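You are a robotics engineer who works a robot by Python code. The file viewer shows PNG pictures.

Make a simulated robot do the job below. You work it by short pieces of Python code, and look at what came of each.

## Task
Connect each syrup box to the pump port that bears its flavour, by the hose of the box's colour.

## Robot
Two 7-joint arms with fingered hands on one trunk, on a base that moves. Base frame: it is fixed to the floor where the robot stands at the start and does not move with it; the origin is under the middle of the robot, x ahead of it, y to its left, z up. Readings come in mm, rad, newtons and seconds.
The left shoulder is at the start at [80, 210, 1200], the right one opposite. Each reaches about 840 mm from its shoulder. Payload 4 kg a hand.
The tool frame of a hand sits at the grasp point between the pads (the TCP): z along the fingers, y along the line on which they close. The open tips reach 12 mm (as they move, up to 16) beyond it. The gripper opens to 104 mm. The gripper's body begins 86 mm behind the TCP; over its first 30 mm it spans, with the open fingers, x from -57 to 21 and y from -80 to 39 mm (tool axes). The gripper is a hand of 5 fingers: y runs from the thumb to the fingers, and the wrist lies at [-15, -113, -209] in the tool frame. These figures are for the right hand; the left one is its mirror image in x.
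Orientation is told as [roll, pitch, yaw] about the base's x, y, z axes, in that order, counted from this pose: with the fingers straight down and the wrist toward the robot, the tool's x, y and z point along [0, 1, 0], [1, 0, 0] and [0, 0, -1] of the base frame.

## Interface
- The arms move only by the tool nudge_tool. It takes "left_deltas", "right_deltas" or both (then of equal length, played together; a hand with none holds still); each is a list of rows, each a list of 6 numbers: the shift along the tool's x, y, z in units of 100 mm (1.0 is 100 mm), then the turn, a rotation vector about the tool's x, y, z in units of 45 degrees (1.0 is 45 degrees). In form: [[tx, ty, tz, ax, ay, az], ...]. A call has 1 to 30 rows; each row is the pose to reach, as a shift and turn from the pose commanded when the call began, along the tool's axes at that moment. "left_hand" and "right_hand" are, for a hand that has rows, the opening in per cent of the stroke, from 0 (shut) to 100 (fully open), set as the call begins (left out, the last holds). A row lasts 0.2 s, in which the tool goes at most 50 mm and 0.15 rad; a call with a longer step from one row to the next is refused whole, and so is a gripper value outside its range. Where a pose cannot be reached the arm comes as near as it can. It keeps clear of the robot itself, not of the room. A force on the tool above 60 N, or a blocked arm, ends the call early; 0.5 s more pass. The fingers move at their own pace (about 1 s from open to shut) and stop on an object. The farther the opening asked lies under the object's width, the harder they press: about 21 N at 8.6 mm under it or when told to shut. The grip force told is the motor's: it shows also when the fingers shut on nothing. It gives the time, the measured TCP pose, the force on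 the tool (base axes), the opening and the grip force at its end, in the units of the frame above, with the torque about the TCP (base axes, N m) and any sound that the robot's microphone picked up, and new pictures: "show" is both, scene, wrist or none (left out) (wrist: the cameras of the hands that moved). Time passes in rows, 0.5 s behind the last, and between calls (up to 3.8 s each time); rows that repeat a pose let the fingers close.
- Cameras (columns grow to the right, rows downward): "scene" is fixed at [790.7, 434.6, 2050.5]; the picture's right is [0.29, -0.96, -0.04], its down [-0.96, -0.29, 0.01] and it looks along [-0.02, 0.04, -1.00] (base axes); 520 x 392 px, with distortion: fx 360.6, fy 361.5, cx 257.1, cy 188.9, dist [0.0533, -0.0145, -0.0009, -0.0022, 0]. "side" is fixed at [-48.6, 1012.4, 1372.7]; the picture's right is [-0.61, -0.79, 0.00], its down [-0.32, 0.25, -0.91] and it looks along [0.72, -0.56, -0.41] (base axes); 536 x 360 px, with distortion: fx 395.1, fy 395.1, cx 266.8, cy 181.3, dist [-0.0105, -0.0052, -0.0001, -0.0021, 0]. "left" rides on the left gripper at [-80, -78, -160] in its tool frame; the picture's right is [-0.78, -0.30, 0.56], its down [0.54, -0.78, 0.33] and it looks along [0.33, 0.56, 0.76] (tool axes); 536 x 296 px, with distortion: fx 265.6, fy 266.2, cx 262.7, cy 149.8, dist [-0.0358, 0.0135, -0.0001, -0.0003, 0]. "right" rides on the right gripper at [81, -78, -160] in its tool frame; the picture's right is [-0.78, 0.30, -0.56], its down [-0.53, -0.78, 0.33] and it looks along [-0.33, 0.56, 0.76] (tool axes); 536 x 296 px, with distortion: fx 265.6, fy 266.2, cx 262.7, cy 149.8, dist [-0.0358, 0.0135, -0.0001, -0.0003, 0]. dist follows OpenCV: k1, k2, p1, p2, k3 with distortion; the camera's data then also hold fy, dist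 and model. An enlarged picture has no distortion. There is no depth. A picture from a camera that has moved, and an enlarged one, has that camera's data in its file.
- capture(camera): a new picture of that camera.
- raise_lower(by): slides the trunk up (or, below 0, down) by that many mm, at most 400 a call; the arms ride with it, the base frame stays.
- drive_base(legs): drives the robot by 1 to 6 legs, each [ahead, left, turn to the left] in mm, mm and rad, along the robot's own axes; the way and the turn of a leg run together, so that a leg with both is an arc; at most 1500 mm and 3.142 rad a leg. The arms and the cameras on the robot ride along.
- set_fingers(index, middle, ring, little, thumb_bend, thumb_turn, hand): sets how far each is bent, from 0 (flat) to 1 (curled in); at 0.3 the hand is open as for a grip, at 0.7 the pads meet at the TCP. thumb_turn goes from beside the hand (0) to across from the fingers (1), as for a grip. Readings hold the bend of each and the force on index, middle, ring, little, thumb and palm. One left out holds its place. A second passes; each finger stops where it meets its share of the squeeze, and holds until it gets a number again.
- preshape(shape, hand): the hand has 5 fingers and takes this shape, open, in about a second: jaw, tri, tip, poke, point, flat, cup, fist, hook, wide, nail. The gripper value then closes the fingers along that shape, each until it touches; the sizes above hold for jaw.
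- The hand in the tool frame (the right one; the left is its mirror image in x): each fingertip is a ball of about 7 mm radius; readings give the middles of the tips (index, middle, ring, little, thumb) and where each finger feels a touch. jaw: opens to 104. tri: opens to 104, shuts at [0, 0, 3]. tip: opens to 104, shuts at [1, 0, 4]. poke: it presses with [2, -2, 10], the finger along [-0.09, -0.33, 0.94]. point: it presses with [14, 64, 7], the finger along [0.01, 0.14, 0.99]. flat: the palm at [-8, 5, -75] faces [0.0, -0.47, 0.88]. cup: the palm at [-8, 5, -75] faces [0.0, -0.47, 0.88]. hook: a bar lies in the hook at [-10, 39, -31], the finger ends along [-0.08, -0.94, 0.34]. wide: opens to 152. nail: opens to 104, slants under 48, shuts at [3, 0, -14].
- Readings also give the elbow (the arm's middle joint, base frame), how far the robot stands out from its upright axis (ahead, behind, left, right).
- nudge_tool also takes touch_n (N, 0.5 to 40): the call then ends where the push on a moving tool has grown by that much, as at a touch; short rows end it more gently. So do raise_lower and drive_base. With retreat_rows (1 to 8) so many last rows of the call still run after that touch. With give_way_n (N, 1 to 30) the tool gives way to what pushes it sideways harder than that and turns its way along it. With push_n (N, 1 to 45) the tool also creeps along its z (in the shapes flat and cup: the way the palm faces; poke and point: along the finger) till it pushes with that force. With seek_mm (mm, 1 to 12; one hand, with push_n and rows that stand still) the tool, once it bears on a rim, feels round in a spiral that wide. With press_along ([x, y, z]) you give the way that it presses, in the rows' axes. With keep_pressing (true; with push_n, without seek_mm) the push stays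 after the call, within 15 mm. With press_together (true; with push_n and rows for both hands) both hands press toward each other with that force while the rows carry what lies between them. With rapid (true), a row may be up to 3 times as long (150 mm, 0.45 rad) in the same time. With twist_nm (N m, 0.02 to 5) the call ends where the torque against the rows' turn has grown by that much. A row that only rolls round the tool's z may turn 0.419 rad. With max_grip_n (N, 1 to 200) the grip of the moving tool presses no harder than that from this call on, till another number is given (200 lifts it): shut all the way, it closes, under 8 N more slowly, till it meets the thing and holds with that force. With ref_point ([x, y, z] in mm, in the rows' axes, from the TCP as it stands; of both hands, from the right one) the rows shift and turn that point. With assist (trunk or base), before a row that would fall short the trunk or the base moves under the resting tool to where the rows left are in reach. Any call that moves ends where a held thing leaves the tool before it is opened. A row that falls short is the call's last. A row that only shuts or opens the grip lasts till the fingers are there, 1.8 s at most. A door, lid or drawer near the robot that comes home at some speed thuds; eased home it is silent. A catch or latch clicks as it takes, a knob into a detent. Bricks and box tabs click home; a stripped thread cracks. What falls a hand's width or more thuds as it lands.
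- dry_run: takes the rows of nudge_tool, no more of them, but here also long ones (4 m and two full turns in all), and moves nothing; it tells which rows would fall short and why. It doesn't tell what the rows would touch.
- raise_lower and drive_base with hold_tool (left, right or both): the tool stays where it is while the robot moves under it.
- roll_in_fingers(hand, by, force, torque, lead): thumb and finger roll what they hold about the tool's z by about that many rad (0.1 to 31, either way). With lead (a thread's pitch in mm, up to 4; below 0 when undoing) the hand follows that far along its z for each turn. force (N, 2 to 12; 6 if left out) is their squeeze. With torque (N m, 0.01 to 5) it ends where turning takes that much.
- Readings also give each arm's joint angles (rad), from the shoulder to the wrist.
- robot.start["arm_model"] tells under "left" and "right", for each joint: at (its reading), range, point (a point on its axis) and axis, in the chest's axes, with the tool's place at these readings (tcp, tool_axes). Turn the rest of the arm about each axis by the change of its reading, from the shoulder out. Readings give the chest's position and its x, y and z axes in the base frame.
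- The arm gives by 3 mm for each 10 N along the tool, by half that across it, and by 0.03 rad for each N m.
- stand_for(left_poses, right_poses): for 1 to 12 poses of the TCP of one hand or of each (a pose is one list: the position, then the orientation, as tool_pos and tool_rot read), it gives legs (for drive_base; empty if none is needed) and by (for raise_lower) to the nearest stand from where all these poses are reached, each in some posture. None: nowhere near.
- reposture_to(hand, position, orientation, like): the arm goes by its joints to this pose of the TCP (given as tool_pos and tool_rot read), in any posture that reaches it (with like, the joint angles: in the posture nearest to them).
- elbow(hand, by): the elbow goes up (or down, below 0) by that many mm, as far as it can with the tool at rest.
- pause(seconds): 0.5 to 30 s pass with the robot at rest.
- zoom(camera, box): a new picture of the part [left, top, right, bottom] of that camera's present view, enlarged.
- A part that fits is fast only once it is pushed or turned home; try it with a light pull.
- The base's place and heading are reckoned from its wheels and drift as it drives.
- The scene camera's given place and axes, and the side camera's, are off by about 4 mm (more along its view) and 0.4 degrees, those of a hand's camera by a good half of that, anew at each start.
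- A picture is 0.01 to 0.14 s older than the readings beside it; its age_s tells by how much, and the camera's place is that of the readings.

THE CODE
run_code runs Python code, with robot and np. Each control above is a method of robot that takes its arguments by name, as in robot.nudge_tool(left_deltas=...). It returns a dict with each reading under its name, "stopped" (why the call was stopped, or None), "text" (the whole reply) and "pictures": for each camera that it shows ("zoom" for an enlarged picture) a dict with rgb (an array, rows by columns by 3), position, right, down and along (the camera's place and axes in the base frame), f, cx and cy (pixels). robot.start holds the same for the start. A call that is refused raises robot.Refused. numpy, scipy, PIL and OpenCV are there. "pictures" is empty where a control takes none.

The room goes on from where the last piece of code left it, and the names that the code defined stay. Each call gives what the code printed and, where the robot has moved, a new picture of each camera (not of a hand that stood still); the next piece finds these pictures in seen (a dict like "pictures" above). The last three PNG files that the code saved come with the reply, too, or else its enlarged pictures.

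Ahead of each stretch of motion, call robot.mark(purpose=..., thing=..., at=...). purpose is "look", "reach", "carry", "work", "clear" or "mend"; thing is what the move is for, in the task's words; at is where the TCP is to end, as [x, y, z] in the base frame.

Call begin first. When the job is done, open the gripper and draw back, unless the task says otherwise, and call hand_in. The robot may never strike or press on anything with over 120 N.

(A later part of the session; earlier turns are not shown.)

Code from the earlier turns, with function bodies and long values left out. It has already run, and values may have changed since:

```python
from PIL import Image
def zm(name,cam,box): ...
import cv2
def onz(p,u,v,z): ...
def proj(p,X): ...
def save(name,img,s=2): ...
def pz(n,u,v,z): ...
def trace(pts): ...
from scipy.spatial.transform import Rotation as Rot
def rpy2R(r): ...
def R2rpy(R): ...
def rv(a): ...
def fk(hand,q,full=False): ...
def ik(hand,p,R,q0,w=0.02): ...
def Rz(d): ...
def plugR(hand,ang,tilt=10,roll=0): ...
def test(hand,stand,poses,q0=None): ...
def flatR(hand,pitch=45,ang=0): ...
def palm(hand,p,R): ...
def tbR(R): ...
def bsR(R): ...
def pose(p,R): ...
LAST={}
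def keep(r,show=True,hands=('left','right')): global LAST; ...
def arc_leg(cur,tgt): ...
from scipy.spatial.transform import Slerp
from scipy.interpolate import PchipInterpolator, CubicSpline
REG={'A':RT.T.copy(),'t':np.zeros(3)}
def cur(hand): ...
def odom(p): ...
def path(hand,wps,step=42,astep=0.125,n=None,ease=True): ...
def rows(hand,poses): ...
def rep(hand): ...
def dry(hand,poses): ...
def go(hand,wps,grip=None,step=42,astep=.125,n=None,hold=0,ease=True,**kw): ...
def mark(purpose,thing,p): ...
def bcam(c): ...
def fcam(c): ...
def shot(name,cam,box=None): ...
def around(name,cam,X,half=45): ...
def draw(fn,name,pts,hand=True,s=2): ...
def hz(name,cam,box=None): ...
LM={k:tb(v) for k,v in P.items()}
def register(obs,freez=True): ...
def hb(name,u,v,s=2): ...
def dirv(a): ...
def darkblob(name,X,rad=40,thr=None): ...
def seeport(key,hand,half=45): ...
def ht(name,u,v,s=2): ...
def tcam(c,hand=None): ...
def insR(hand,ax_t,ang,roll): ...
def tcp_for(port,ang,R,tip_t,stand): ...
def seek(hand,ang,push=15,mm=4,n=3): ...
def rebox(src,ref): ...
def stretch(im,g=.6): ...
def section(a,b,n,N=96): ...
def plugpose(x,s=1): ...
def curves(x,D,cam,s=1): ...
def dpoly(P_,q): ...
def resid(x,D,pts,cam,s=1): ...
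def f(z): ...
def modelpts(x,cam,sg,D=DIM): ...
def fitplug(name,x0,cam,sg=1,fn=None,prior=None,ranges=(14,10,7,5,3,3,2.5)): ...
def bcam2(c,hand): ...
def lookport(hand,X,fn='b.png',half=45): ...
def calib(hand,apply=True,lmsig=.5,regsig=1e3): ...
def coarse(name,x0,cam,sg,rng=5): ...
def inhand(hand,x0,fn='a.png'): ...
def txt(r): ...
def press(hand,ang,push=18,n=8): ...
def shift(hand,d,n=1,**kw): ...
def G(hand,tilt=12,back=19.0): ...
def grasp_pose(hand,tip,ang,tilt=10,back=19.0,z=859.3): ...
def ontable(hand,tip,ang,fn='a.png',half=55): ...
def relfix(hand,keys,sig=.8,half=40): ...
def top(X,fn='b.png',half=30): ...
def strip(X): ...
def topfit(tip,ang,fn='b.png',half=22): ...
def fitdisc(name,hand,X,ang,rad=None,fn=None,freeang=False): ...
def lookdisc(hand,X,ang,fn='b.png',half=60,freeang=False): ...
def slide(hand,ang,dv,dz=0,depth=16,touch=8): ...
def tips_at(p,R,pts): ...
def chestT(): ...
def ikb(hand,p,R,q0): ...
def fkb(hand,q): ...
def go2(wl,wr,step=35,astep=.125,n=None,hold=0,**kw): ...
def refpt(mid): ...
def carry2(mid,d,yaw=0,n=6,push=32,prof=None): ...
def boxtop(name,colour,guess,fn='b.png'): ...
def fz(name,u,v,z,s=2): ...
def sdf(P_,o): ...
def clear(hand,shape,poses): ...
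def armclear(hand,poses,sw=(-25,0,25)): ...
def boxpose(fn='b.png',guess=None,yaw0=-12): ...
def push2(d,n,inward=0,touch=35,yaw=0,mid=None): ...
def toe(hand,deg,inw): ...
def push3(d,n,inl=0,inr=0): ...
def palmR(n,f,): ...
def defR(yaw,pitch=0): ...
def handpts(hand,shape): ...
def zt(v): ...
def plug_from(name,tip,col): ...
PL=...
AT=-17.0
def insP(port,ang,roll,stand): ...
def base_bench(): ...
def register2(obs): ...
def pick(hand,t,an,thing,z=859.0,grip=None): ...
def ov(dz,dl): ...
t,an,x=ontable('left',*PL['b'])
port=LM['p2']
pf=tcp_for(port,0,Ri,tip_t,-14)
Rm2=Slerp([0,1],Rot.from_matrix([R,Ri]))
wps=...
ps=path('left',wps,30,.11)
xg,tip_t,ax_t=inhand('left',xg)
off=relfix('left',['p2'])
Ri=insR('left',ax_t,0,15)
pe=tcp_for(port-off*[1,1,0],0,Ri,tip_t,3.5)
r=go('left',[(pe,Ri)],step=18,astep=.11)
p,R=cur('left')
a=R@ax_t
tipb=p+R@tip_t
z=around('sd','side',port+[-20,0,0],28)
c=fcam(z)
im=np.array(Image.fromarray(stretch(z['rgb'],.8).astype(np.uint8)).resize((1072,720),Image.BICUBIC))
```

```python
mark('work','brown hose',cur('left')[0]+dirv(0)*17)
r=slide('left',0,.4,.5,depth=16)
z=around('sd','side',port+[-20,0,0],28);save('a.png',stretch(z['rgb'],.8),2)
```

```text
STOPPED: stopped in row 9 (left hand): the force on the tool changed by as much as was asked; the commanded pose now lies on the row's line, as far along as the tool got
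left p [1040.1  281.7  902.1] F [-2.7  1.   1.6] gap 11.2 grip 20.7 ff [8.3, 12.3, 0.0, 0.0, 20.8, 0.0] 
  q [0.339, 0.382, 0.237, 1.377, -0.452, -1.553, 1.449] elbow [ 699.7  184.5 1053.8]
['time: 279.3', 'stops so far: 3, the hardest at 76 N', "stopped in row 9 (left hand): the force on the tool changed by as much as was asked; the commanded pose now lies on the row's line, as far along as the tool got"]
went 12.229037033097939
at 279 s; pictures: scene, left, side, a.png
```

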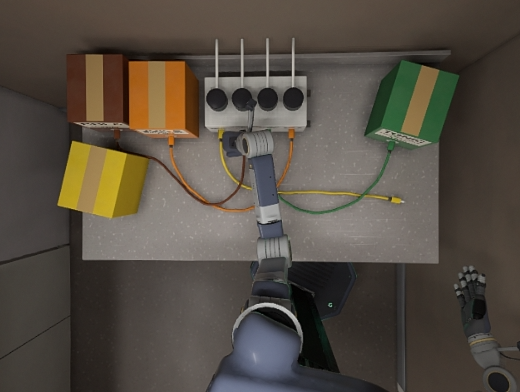

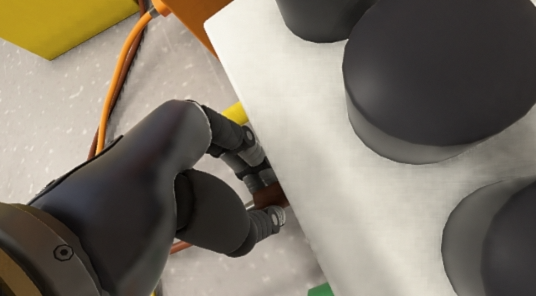

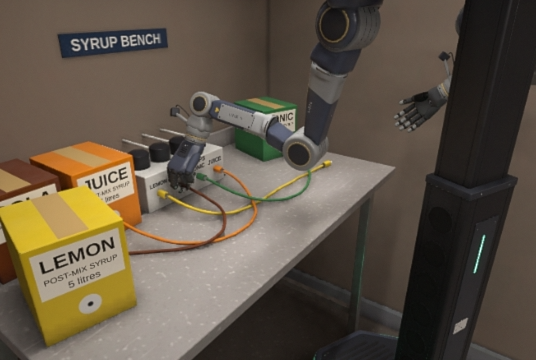

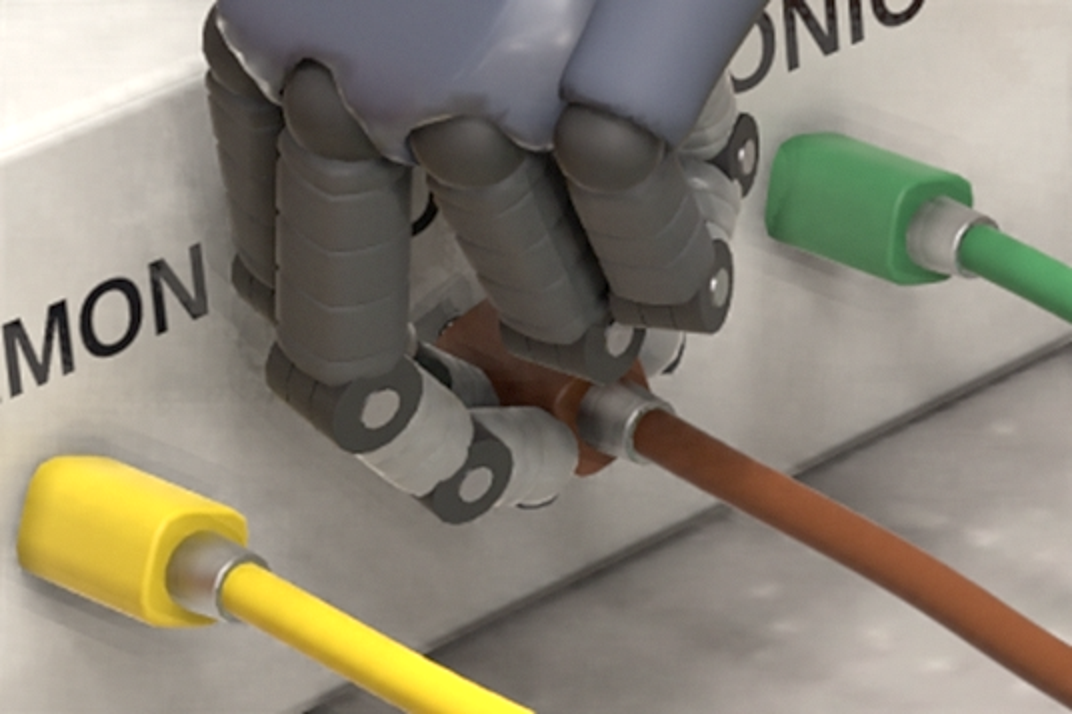

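```python
def press2(hand,ang,push,n,d):
    p,R=cur(hand);row=[float(x) for x in R.T@np.array(d)/100]+[0,0,0]
    r=keep(robot.nudge_tool(**{hand+'_deltas':[row]*n},push_n=push,press_along=[float(x) for x in R.T@dirv(ang)]))
    rep(hand);txt(r);print('mean F',REG['A']@np.array(r.get(hand+'_mean force',[0,0,0])),r.get(hand+'_touch'));return r
r=press2('left',-7,19,9,[0,0,.9])
z=around('sd','side',port+[-20,0,0],28);save('a.png',stretch(z['rgb'],.8),2)
```

```text
left p [1046.7  278.6  903.6] F [-15.3   2.4   0.8] gap 11.3 grip 21.1 ff [10.1, 12.0, 0.0, 0.0, 20.5, 0.0] 
  q [0.342, 0.422, 0.237, 1.33, -0.454, -1.552, 1.447] elbow [ 715.5  182.6 1059. ]
['time: 281.3', 'heard: snap', 'stops so far: 3, the hardest at 76 N']
mean F [-12.2   1.8   1.1] [[-8.3, 8.1, 4.4], [8.4, 8.3, 4.4], None, None, [0.2, -9.9, 3.5]]
at 281 s; pictures: scene, left, side, a.png
```

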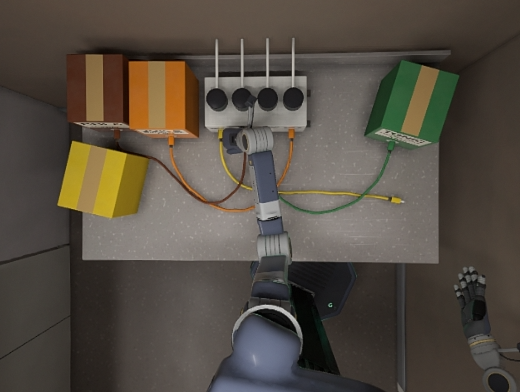

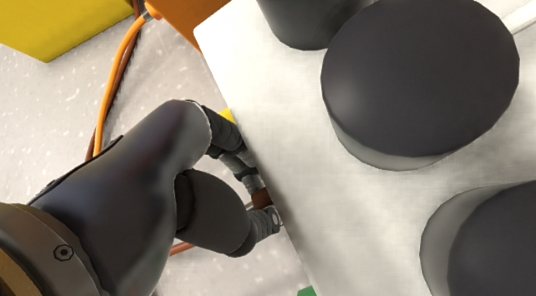

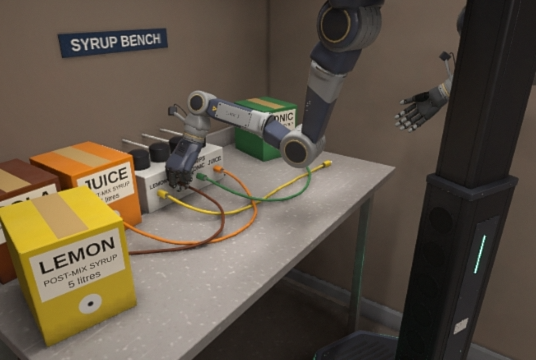

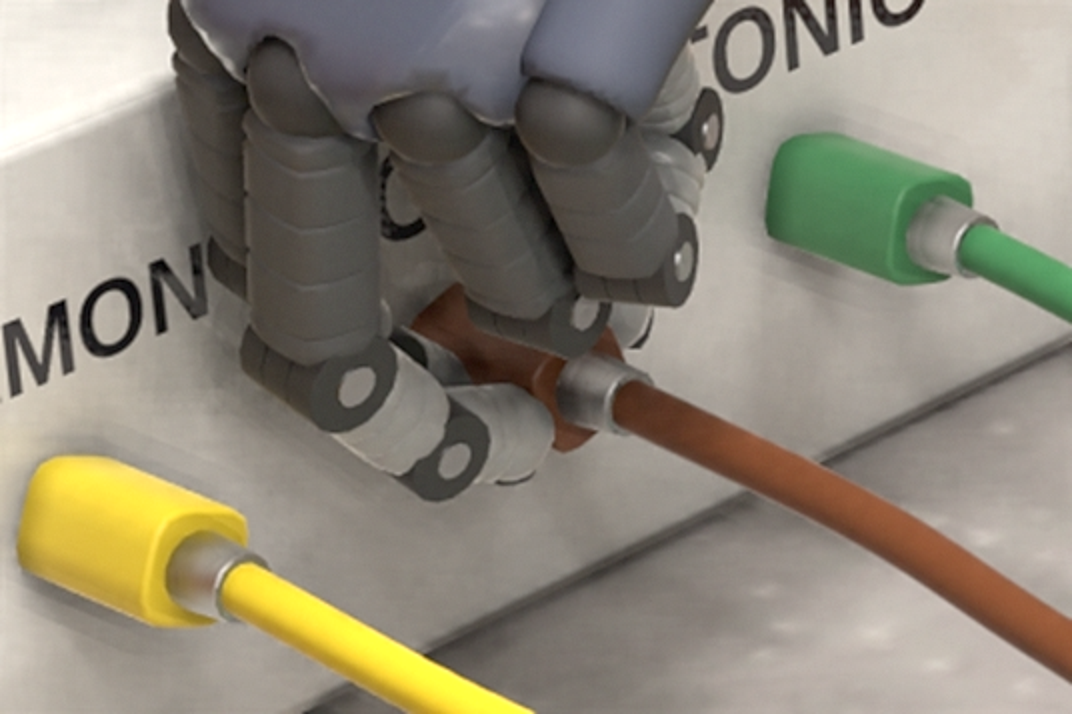

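```python
r=press('left',173,3,8)
z=around('ye','scene',PL['y'][0]+[5,30,0],36);save('a.png',z['rgb'],2)
z=zm('all','scene',[150,150,310,240]);save('b.png',z['rgb'],2)
z=zm('all2','side',[110,150,350,270]);save('c.png',z['rgb'],2)
```

```text
left p [1041.5  280.2  902.1] F [ 3.7 -0.9 -0.7] gap 11.6 grip 21.4 ff [9.4, 8.4, 0.0, 0.1, 18.6, 0.0] 
  q [0.339, 0.38, 0.241, 1.388, -0.44, -1.55, 1.438] elbow [ 699.6  182.1 1053.3]
['time: 283.4', 'stops so far: 3, the hardest at 76 N']
mean F [-0.1 -0.2  0.2] [[-9.9, 9.7, 4.4], [7.4, 6.4, 3.5], None, None, [-3.9, -9.3, 2.5]]
at 283 s; pictures: scene, right, left, side, a.png, b.png, c.png
```

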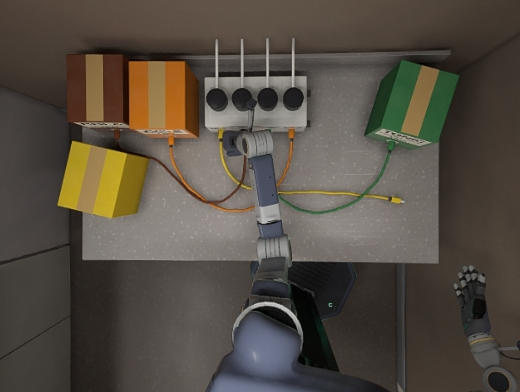

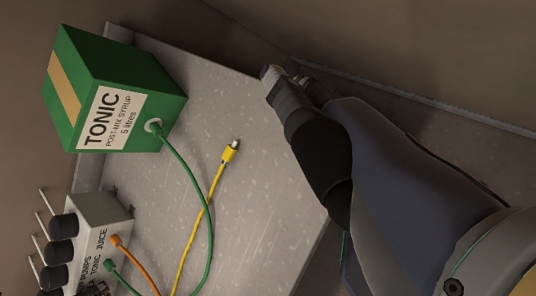

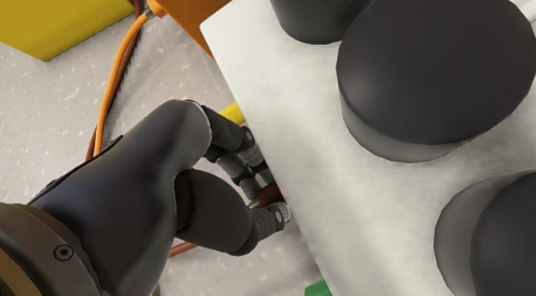

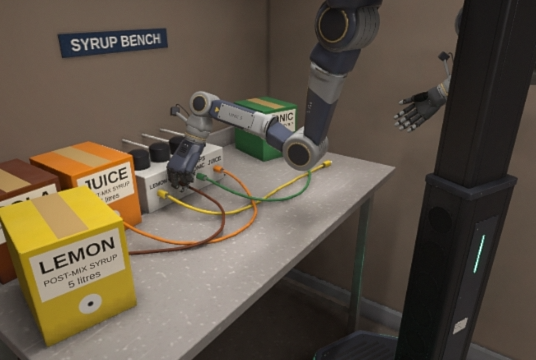

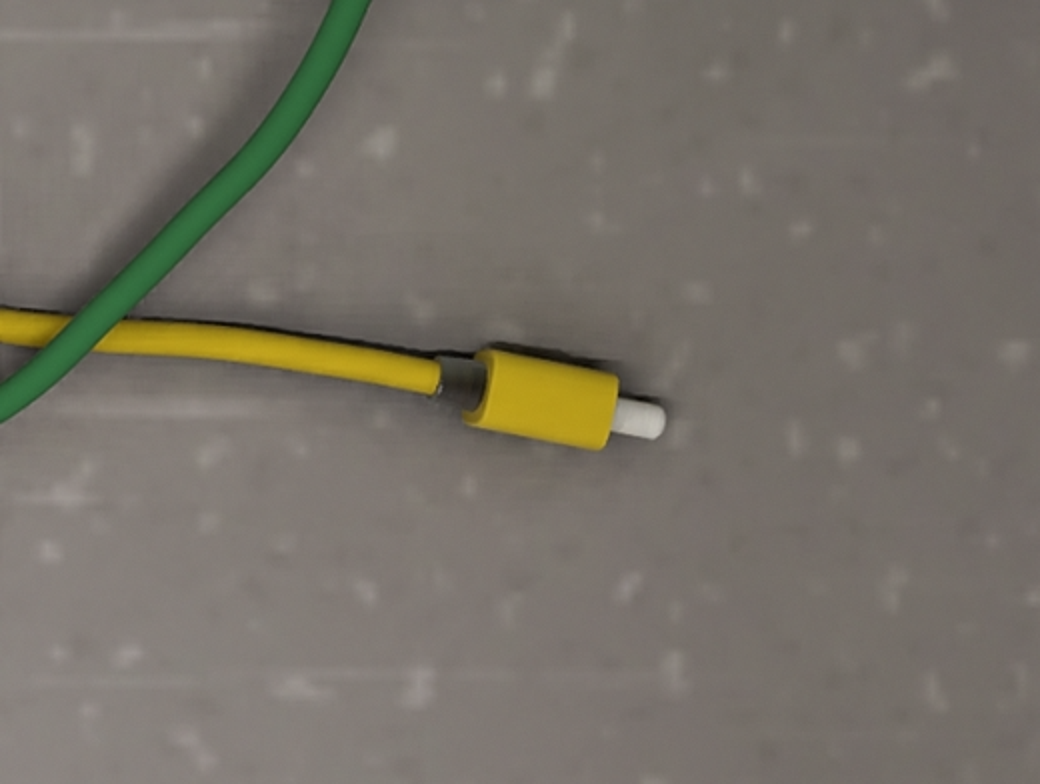

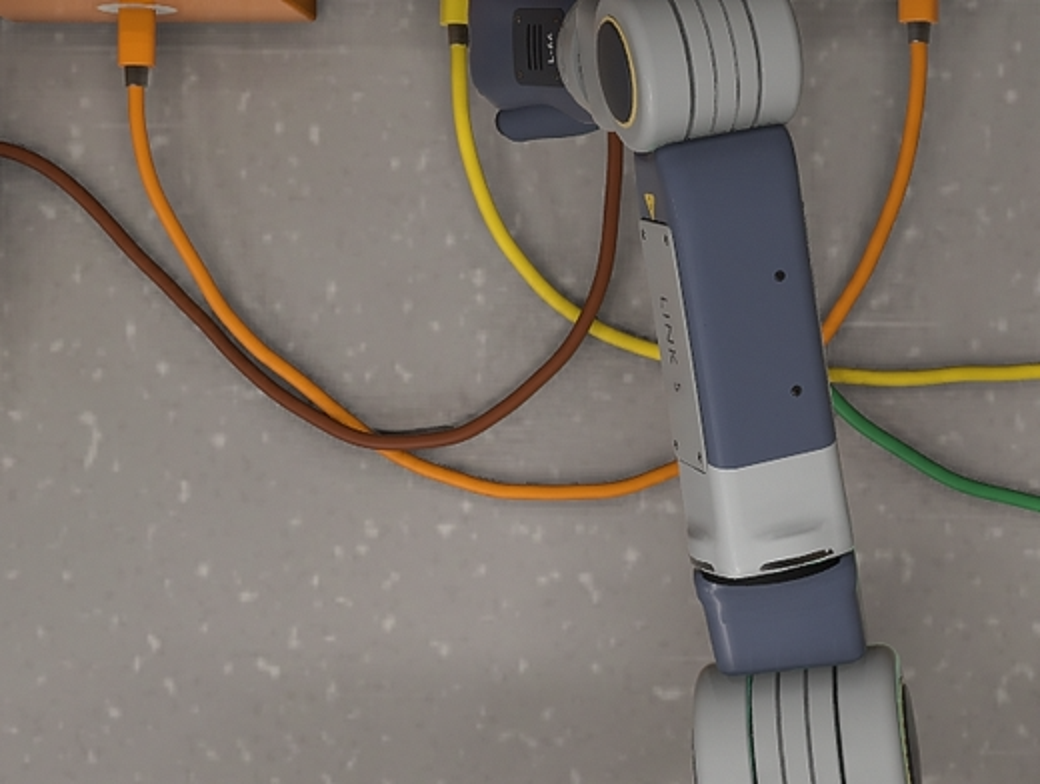

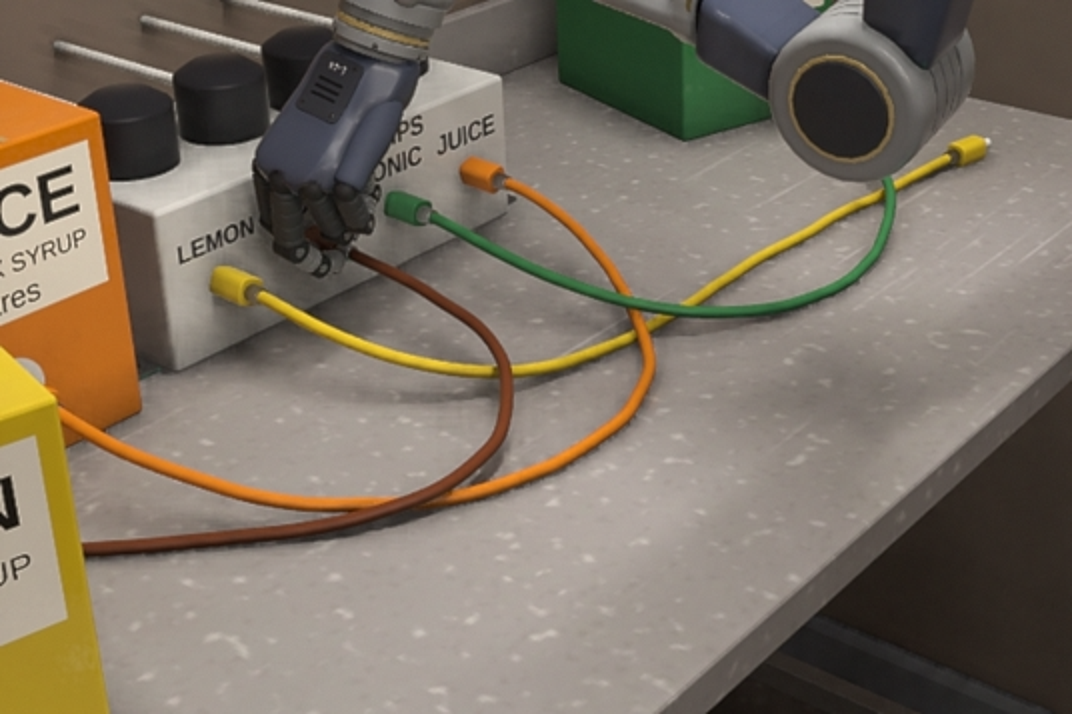

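```python
import time
from scipy.interpolate import CubicSpline
PL['y']=plug_from('ye',(666,422),(438,376))
cs=fcam(robot.capture(camera='scene')['pictures']['scene'])
TR={'y':[(222,158),(230,177),(245,187),(265,191),(290,192),(320,192),(350,193),(375,197)],
'g':[(267,165),(271,185),(282,201),(300,210),(320,212),(345,206),(368,192),(383,172)],
'o':[(174,165),(186,186),(203,202),(225,211),(245,209),(265,199),(281,184),(290,163)],
'b':[(126,150),(150,158),(170,174),(188,194),(205,203),(222,202),(238,190),(244,170)]}
def colp(P,a,d=37.6): return np.array(P,float)-dirv(a)*d
ENDS={'y':((LM['p1'],0),(PL['y'][0]-dirv(PL['y'][1])*13.9,PL['y'][1])),'g':((LM['p3'],0),(LM['tonic_port'],AT)),'o':((LM['juice_port'],0),(LM['p4'],0)),'b':((LM['cola_port'],0),(LM['p2'],0))}
N=22;X0=[];LS=[]
for k,zz in zip('ygob',(850,872,861,872)):
    (A_,aa),(B_,ab)=ENDS[k]
    pts=np.array([colp(A_,aa)]+[onz(cs,u,v,zz) for u,v in TR[k]]+[colp(B_,ab)])
    s=np.r_[0,np.cumsum(np.linalg.norm(np.diff(pts,axis=0),axis=1))];f=CubicSpline(s,pts,bc_type=((1,-dirv(aa)),(1,dirv(ab))))
    pp=f(np.linspace(0,s[-1],500));s2=np.r_[0,np.cumsum(np.linalg.norm(np.diff(pp,axis=0),axis=1))];print(k,s2[-1])
    q=np.stack([np.interp(np.linspace(0,s2[-1],N+1),s2,pp[:,i]) for i in range(3)],1);l_=s2[-1]/N
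    X0.append(np.vstack([q[0]+dirv(aa)*l_,q,q[-1]+dirv(ab)*l_]));LS.append(l_)
X0=np.array(X0)/1000;LS=np.array(LS)/1000
print([k for k in LAST if 'stand' in k or 'trunk' in k],[LAST[k] for k in LAST if 'stand' in k or 'trunk' in k])
```

```text
[ 834.7 -236.6  855.6] -101.5 52.3
y 673.5480356453056
g 654.092098030429
o 671.5877136920668
b 652.0911933428675
['trunk travel left (down, up)', 'stands out'] [[-718.0, 122.0], [464.0, 270.0, 524.0, 441.0]]
at 283 s; pictures: none, as the robot has not moved
```

```python
def rodsim(traj,T,EI=3e-4,w=.48,mu=.7,muh=.4,GJr=1.,snap=8,X=None,th0=0.):
    """traj(t)->(collar xyz m, heading deg); yellow is hose 0"""
    X=(X0 if X is None else X).copy();V=np.zeros_like(X);l=LS[:,None];m=w/9.81*.03;dt=4e-4;ks=1500.;r=.00375;zt=.8463+r
    I,J=np.meshgrid(np.arange(4*(N+2)),np.arange(4*(N+2)),indexing='ij');ok=(J>I)&((I//(N+2)!=J//(N+2))|(J-I>2));I=I[ok];J=J[ok]
    out=[];th=th0;prev=None;n=int(T/dt);Fm=0
    bc=np.array([902.8,702.6])/1000;Rb=Rz(-13.3)[:2,:2]
    for it in range(n+1):
        c_,h=traj(it*dt);new=np.array([c_,c_+dirv(h)*LS[0]]);V[0,-2:]=(new-X[0,-2:])/dt if it else 0;X[0,-2:]=new
        E=X[:,1:]-X[:,:-1];L=np.linalg.norm(E,axis=2);Tt=E/L[...,None];F=np.zeros_like(X)
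        fs=(ks*(L-l)+.25*np.einsum('ijk,ijk->ij',V[:,1:]-V[:,:-1],Tt))[...,None]*Tt;F[:,:-1]+=fs;F[:,1:]-=fs
        a_,b_=Tt[:,:-1],Tt[:,1:];cr=np.cross(a_,b_);sn=np.linalg.norm(cr,axis=2)+1e-9;dot=(a_*b_).sum(2);an_=np.arctan2(sn,dot)
        M=cr*(EI/l*an_/sn)[...,None];fa=np.cross(M,a_)/L[:,:-1,None];fb=np.cross(M,b_)/L[:,1:,None]
        F[:,:-2]-=fa;F[:,1:-1]+=fa+fb;F[:,2:]-=fb
        if it%25==0:
            u_=np.array([0,0,1.])
            for k in range(N+1):
                u_=u_-(a_[0,k]+b_[0,k])*(u_@b_[0,k])/(1+dot[0,k])
            raw=np.arctan2(np.cross(u_,[0,0,1.])@Tt[0,-1],u_[2]);th+=0 if prev is None else (raw-prev+np.pi)%(2*np.pi)-np.pi;prev=raw
            C=((X[:,1:]+X[:,:-1])/2).reshape(-1,3);near=np.linalg.norm(C[I]-C[J],axis=1)<.042;Ii,Jj=I[near],J[near]
            ia=Ii+Ii//(N+2);ja=Jj+Jj//(N+2)
        kb=2*cr[0]/(1+dot[0,:,None]);Mt=GJr*EI*th/(LS[0]*(N+1));ga=-kb/(2*L[0,:-1,None]);gb=kb/(2*L[0,1:,None])
        F[0,:-2]-=Mt*ga;F[0,2:]-=Mt*gb;F[0,1:-1]+=Mt*(ga+gb)
        F[...,2]-=m*9.81;F-=V*m*6
        Xf=X.reshape(-1,3);Vf=V.reshape(-1,3);Ff=F.reshape(-1,3)
        if len(ia):
            p1=Xf[ia];d1=Xf[ia+1]-p1;p2=Xf[ja];d2=Xf[ja+1]-p2;rr=p1-p2;A=(d1*d1).sum(1);Ee=(d2*d2).sum(1);f=(d2*rr).sum(1);c=(d1*rr).sum(1);b=(d1*d2).sum(1)
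            s=np.clip((b*f-c*Ee)/(A*Ee-b*b+1e-14),0,1);t_=np.clip((b*s+f)/Ee,0,1);s=np.clip((b*t_-c)/A,0,1)
            dv=rr+d1*s[:,None]-d2*t_[:,None];dd=np.linalg.norm(dv,axis=1)+1e-9;k=dd<2*r
            if k.any():
                s=s[k,None];t_=t_[k,None];nn=dv[k]/dd[k,None];fn=(500*(2*r-dd[k]))[:,None];i_,j_=ia[k],ja[k]
                vr=Vf[i_]*(1-s)+Vf[i_+1]*s-Vf[j_]*(1-t_)-Vf[j_+1]*t_;vn=(vr*nn).sum(1)[:,None];vt=vr-nn*vn;sp=np.linalg.norm(vt,axis=1)[:,None]+1e-9
                fc=nn*np.maximum(fn-.3*vn,0)-vt/sp*np.minimum(muh*fn,sp*m/dt*.25)
                np.add.at(Ff,i_,fc*(1-s));np.add.at(Ff,i_+1,fc*s);np.add.at(Ff,j_,-fc*(1-t_));np.add.at(Ff,j_+1,-fc*t_)
        q=(Xf[:,:2]-bc)@Rb;pen=np.array([.094+r,.079+r])-abs(q);k=(pen>0).all(1)
        for i_ in np.nonzero(k)[0]:
            ax_=pen[i_].argmin();Ff[i_,:2]+=Rb[:,ax_]*np.sign(q[i_,ax_])*500*pen[i_,ax_]
        du=Xf[:,0]-.636;dz=Xf[:,2]-(zt-r);on=du>=0
        fn=np.where(on,np.maximum(0,800*(zt-Xf[:,2])-.6*Vf[:,2]*(Xf[:,2]<zt)),0);fn=np.where(dz<-.01,0,fn);Ff[:,2]+=fn
        k=(~on)&(du>-.015)&(dz<r+du*.8)&(dz>-.04);Ff[k]+=np.array([-.6,0,.75])*(500*(r+du[k]*.8-dz[k])*.3)[:,None]
        Fe=np.linalg.norm(fs[0,-2]);Fm=max(Fm,Fe) if it*dt>.5 else 0
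        V+=F/m*dt;sp=np.linalg.norm(Vf[:,:2],axis=1)+1e-9;Vf[:,:2]*=np.maximum(0,1-mu*fn*dt/m/sp)[:,None]
        V[:,:2]=0;V[:,-2:]=0;X+=V*dt
        if it%(n//snap)==0: out.append((it*dt,X.copy(),th,Fm));Fm=0
    return out
def draw(out,fn):
    ims=[]
    for t_,X,th,Fm in out:
        im=np.full((260,460,3),140,np.uint8);P2=lambda p:(int((850-p[1]*1000)*.4),int((1120-p[0]*1000)*.42))
        cv2.line(im,P2([.636,.85]),P2([.636,-.3]),(60,60,60),1)
        cv2.fillPoly(im,[np.array([P2(np.array([.9028,.7026])+Rz(-13.3)[:2,:2]@np.array(s_)*1) for s_ in ((.094,.079),(.094,-.079),(-.094,-.079),(-.094,.079))])],(180,160,0))
        sg=sorted([((X[h,i,2]+X[h,i+1,2])/2,h,i) for h in range(4) for i in range(N+2)])
        for zz,h,i in sg: cv2.line(im,P2(X[h,i]),P2(X[h,i+1]),[(255,255,0),(0,150,0),(255,130,0),(110,40,10)][h],5 if i in(0,N+1) else 2)
        cv2.putText(im,f't{t_:.1f} tw{np.degrees(th):.0f} F{Fm:.1f} z{X[0,:-3,2].min()*1000:.0f}',(150,15),0,.5,(255,255,255),1);ims.append(im)
    while len(ims)%3: ims.append(ims[0]*0)
    Image.fromarray(np.vstack([np.hstack(ims[i:i+3]) for i in range(0,len(ims),3)])).save(fn)
def mk(keys):
    k=np.array(keys,float);f=PchipInterpolator(k[:,0],k[:,1:])
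    def tr(t_):
        x=f(min(t_,k[-1,0]));return (x[:3]-dirv(x[3])*19)/1000,x[3]
    return tr
y0=PL['y'][0]-dirv(PL['y'][1])*32.5
t0=time.time();S0=rodsim(mk([[0,*y0,-101.5],[1,*y0,-101.5]]),1.,snap=1);XS=S0[-1][1];print(time.time()-t0)
fin=LM['lemon_port']-dirv(-13.2)*(32.5+50)
KA=[[0,*y0,-101.5],[.5,y0[0]-5,y0[1]+8,875,-101.5],[2,685,-115,875,-101.5],[3.5,670,150,905,-85],[5,675,420,940,-50],[6.2,700,650,930,-20],[7,*fin,-13.2]]
oa=rodsim(mk(KA),8,X=XS);draw(oa,'a.png');print(time.time()-t0)
```

```text
1.6342933177947998
15.750500202178955
at 283 s; pictures: a.png
```

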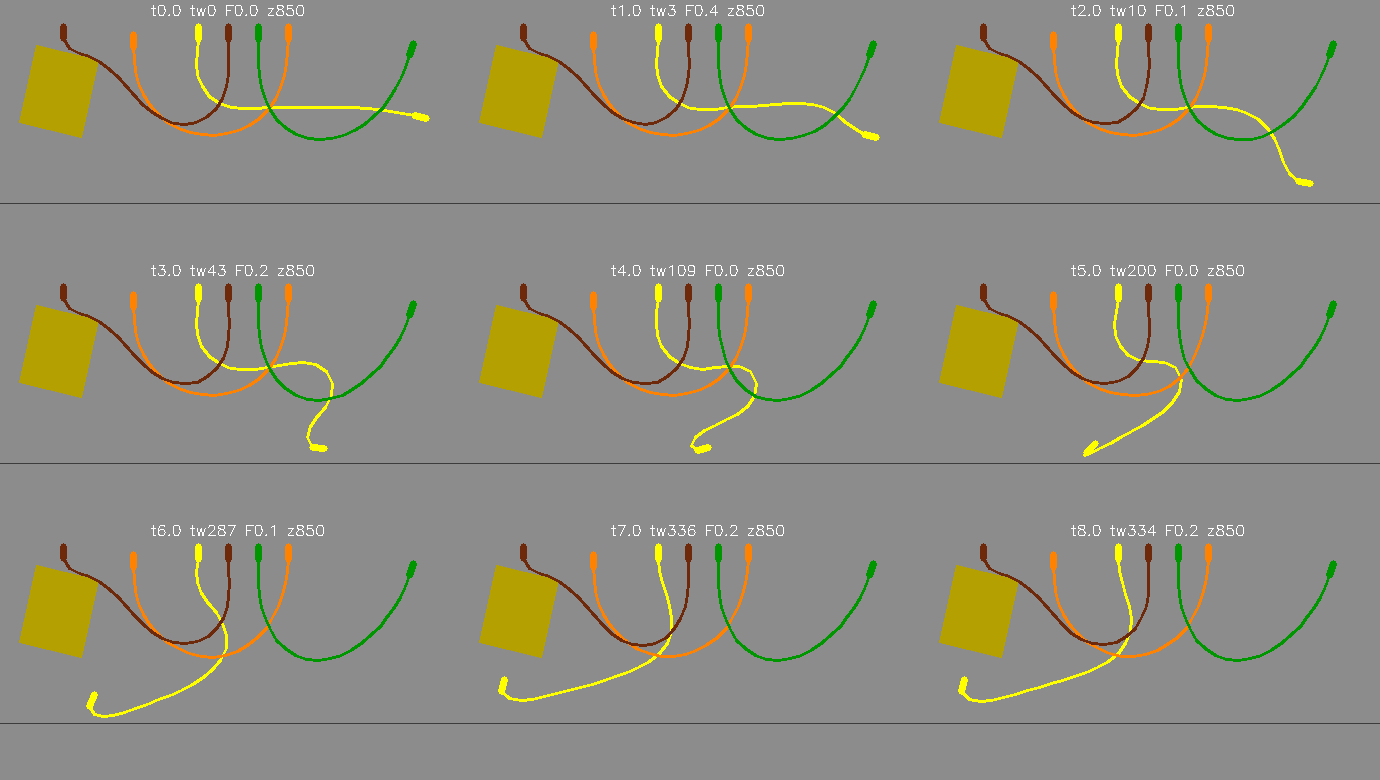

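```python
def hol(Xh):
    E=Xh[1:]-Xh[:-1];L=np.linalg.norm(E,axis=1);Tt=E/L[:,None];u_=np.array([0,0,1.])
    for k in range(len(Tt)-1): u_=u_-(Tt[k]+Tt[k+1])*(u_@Tt[k+1])/(1+Tt[k]@Tt[k+1])
    return np.arctan2(np.cross(u_,[0,0,1.])@Tt[-1],u_[2]),Tt,L
Xh=oa[4][1][0];h0,Tt,L=hol(Xh);kb=2*np.cross(Tt[:-1],Tt[1:])/(1+(Tt[:-1]*Tt[1:]).sum(1))[:,None];ga=-kb/(2*L[:-1,None]);gb=kb/(2*L[1:,None])
g=np.zeros_like(Xh);g[:-2]+=ga;g[2:]+=gb;g[1:-1]-=ga+gb
i=18;num=[]
for k in range(3):
    X2=Xh.copy();X2[i,k]+=1e-6;num.append((hol(X2)[0]-h0)/1e-6)
print(g[i],np.array(num))
```

```text
[-2.2 -1.  -3.2] [-2.2 -1.  -3.2]
at 283 s; pictures: none, as the robot has not moved
```

```python
S1=rodsim(mk([[0,*y0,-101.5],[1,*y0,-101.5]]),1.,snap=1,EI=8e-4,mu=1.,muh=1.);XS1=S1[-1][1]
KB=[[0,*y0,-101.5],[.5,y0[0]-2,y0[1]+2,878,-101.5],[2,685,-120,878,-101.5],[3.2,675,100,905,-88],[4.4,680,340,950,-58],[5.6,700,580,955,-25],[6.4,712,710,925,-14],[7,*fin,-13.2]]
ob=rodsim(mk(KB),8,X=XS1,EI=8e-4,mu=1.,muh=1.);draw(ob,'a.png')
ob2=rodsim(mk(KB),8,X=XS,EI=3e-4,mu=1.,muh=1.);draw(ob2,'b.png')
```

```text
at 283 s; pictures: a.png, b.png
```

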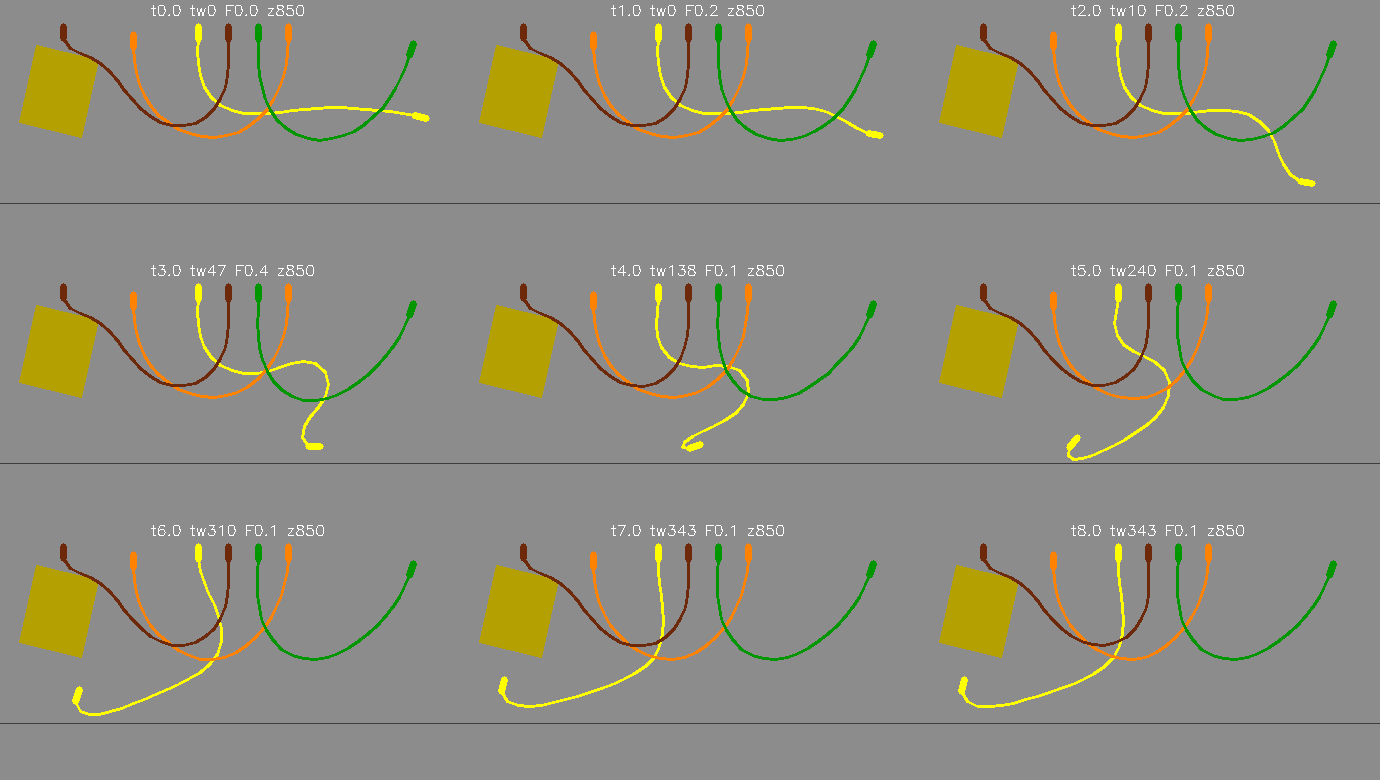

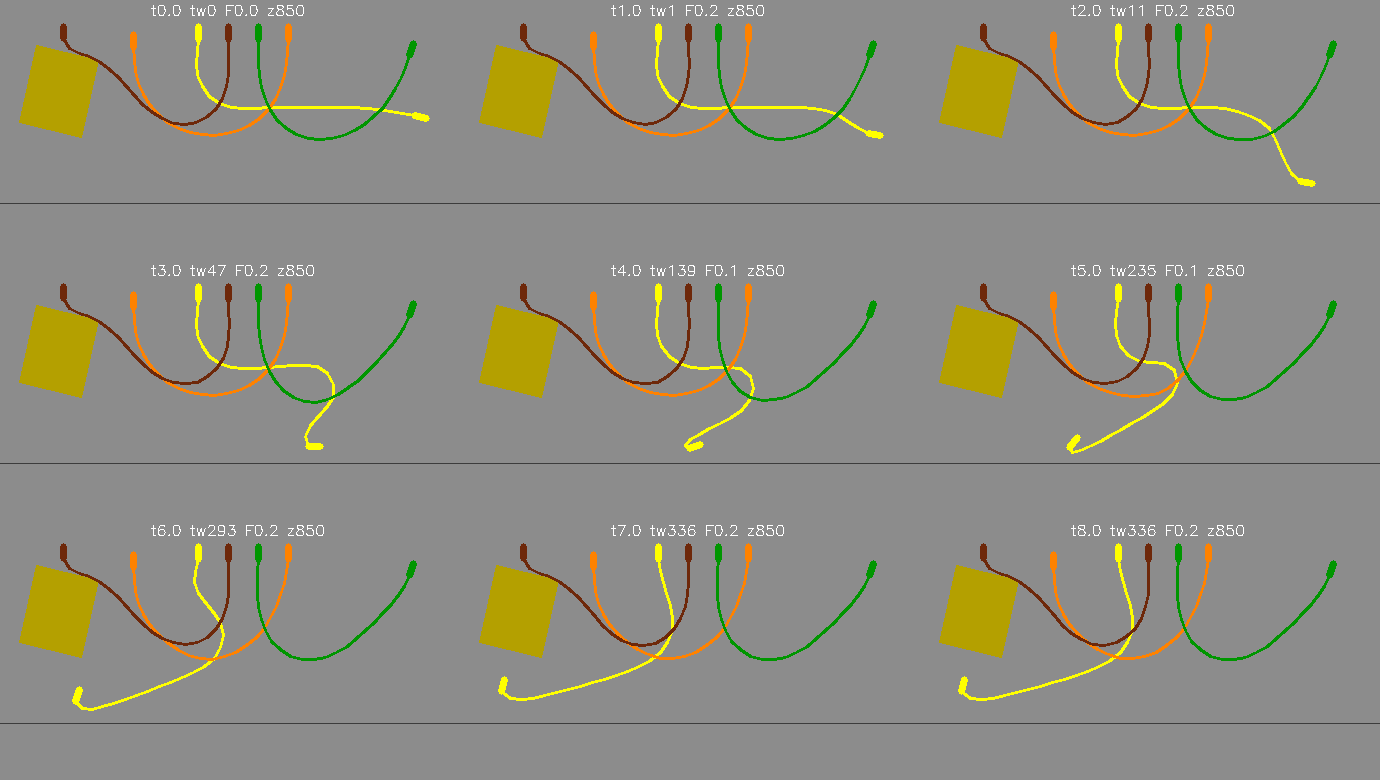

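```python
t,an=PL['y']
pg,Rg=grasp_pose('left',t,an,z=860.6)
p,R=cur('left');Rm=Slerp([0,1],Rot.from_matrix([R,Rg]))
wps=[(p+[-16,0,36],R),(np.array([925,50,950.]),Rm(.55).as_matrix()),(pg+[0,0,30],Rg)]
ps=path('left',wps,38,.12);print(len(ps));d=dry('left',ps+[(pg,Rg)]);clear('left','shut',ps);armclear('left',ps)
assert 'every row is in reach' in d['text']
mark('clear','brown hose',wps[0][0])
r=keep(robot.nudge_tool(left_deltas=[[0]*6],left_hand=40));rep('left')
mark('reach','yellow hose',pg)
p,R=cur('left');wps[0]=(p+[-16,0,36],R)
r=go('left',wps,step=38,astep=.12);txt(r)
t,an,x=ontable('left',*PL['y'])
top(LM['p2'],'b.png')
```

```text
19
dry: every row is in reach
left fingertips at the last pose, as now bent (base frame): [[907.0, 64.0, 858.0], [902.0, 83.0, 856.0], [884.0, 108.0, 921.0], [882.0, 120.0, 924.0], [880.0, 67.0, 858.0]]
clearance (mm,row,part) of 19 {'pump': (10, 0, 12), 'caps': (39, 0, 12), 'table': (32, 18, 13)}
arm clearance {} reach 432
left p [1039.8  279.9  902.4] F [ 0.5 -0.3  0.3] gap 41.8 grip 0.1 ff [0.1, 0.1, 0.1, 0.1, 0.0, 0.1] 
  q [0.337, 0.379, 0.241, 1.388, -0.442, -1.552, 1.438] elbow [ 700.2  183.6 1055.8]
left p [ 842.4 -203.9  890.1] F [ 0.6 -0.5 -0.1] gap 41.8 grip 0.0 ff [0.0, 0.0, 0.1, 0.1, 0.0, 0.0] 
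  q [-0.41, 0.281, -0.442, 1.401, -0.398, -1.234, 1.208] elbow [ 660.2  152.1 1046.8]
['time: 290.2', 'stops so far: 3, the hardest at 76 N']
ot116 front [-12.8  -2.9  34.2] pitch,yaw,roll [ 8.7 -0.1  3.8] tip [-26.5  -3.   36.3] inliers 125 / 129
tip bench [ 833.1 -234.8  858.8] ang -101.5 slope 0.9
at 290 s; pictures: scene, left, side, a.png, b.png
```

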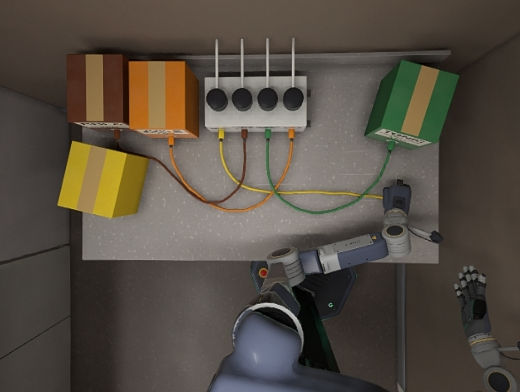

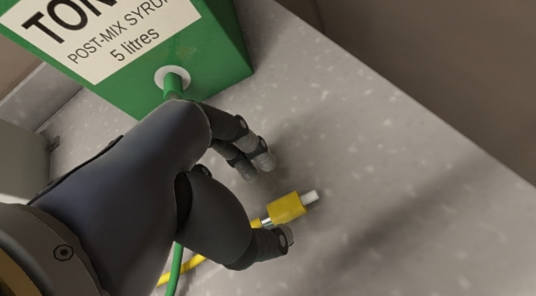

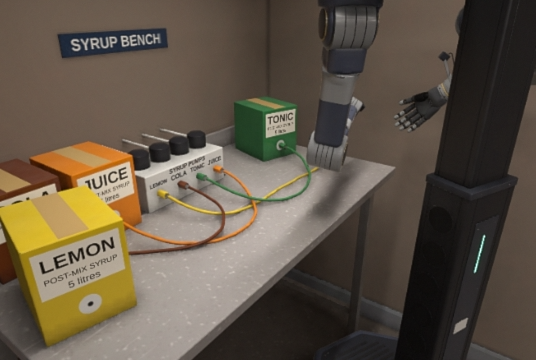

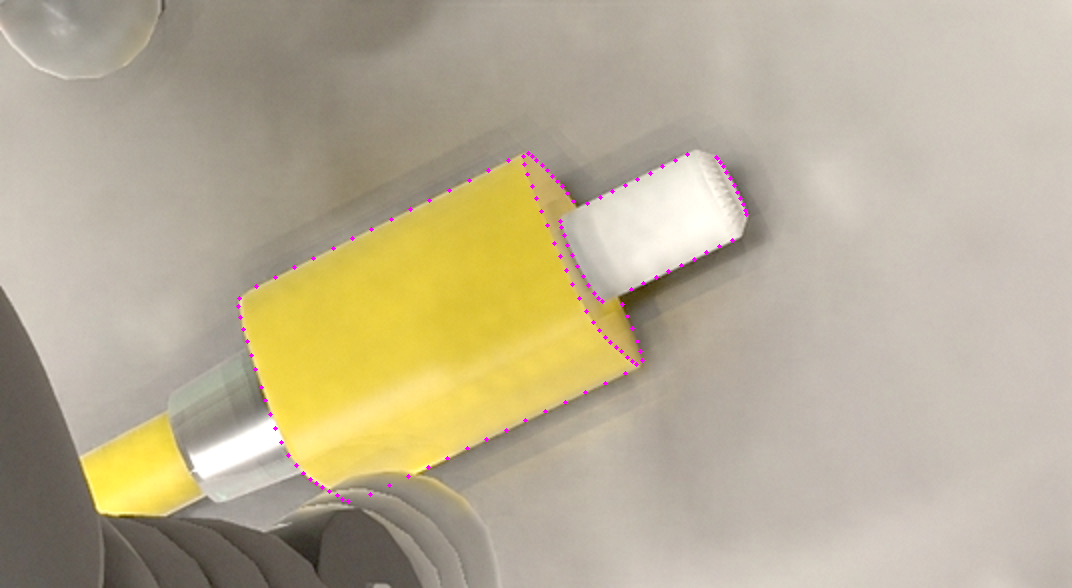

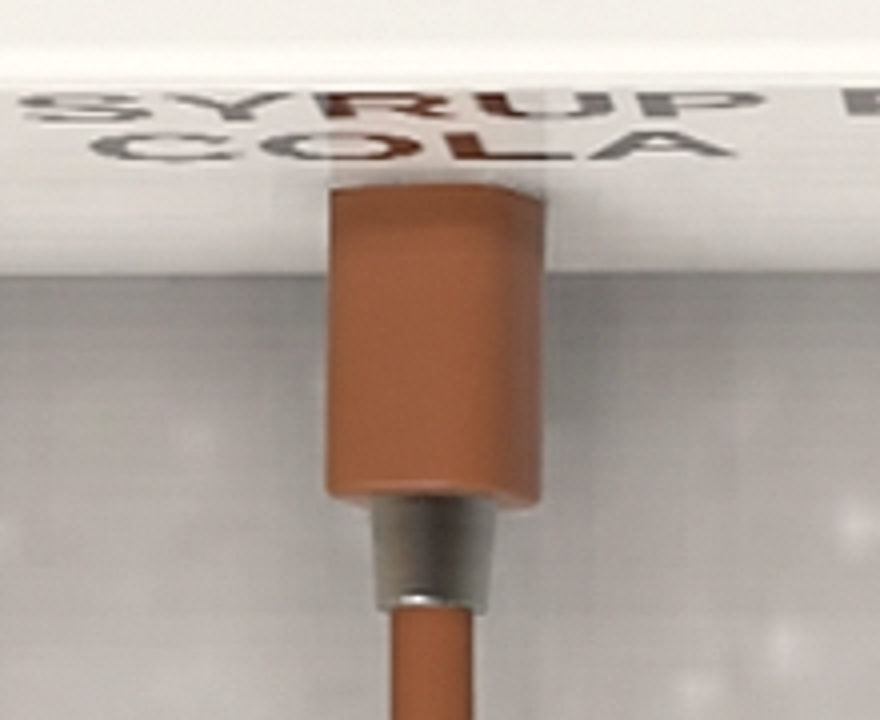

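```python
xg,tip_t,ax_t=pick('left',t-dirv(an)*1.0,an,'yellow hose',z=862.2,grip=34)
```

```text
left p [ 841.7 -202.3  861.1] F [1.  0.1 2. ] gap 35.3 grip 0.0 ff [0.1, 1.9, 0.0, 0.1, 0.0, 0.0] 
  q [-0.407, 0.255, -0.442, 1.34, -0.422, -1.148, 1.246] elbow [ 652.8  158.  1046.1]
left p [ 841.5 -202.6  861.9] F [ 0.  -0.2  1.3] gap 14.6 grip 15.3 ff [9.5, 5.5, 0.0, 0.0, 15.8, 0.1] 
  q [-0.407, 0.253, -0.442, 1.34, -0.422, -1.148, 1.248] elbow [ 652.8  158.  1046.1]
['time: 293.2', 'stops so far: 3, the hardest at 76 N']
[[-8.3, 7.0, 4.0], [5.6, 7.7, 3.3], None, None, [0.3, -10.5, 1.8]]
ih117 front [-20.7  -2.7   8. ] pitch,yaw,roll [ 9.2 -3.5  6.2] tip [-34.4  -3.5  10.3] inliers 110 / 129
at 293 s; pictures: scene, left, side, a.png
```

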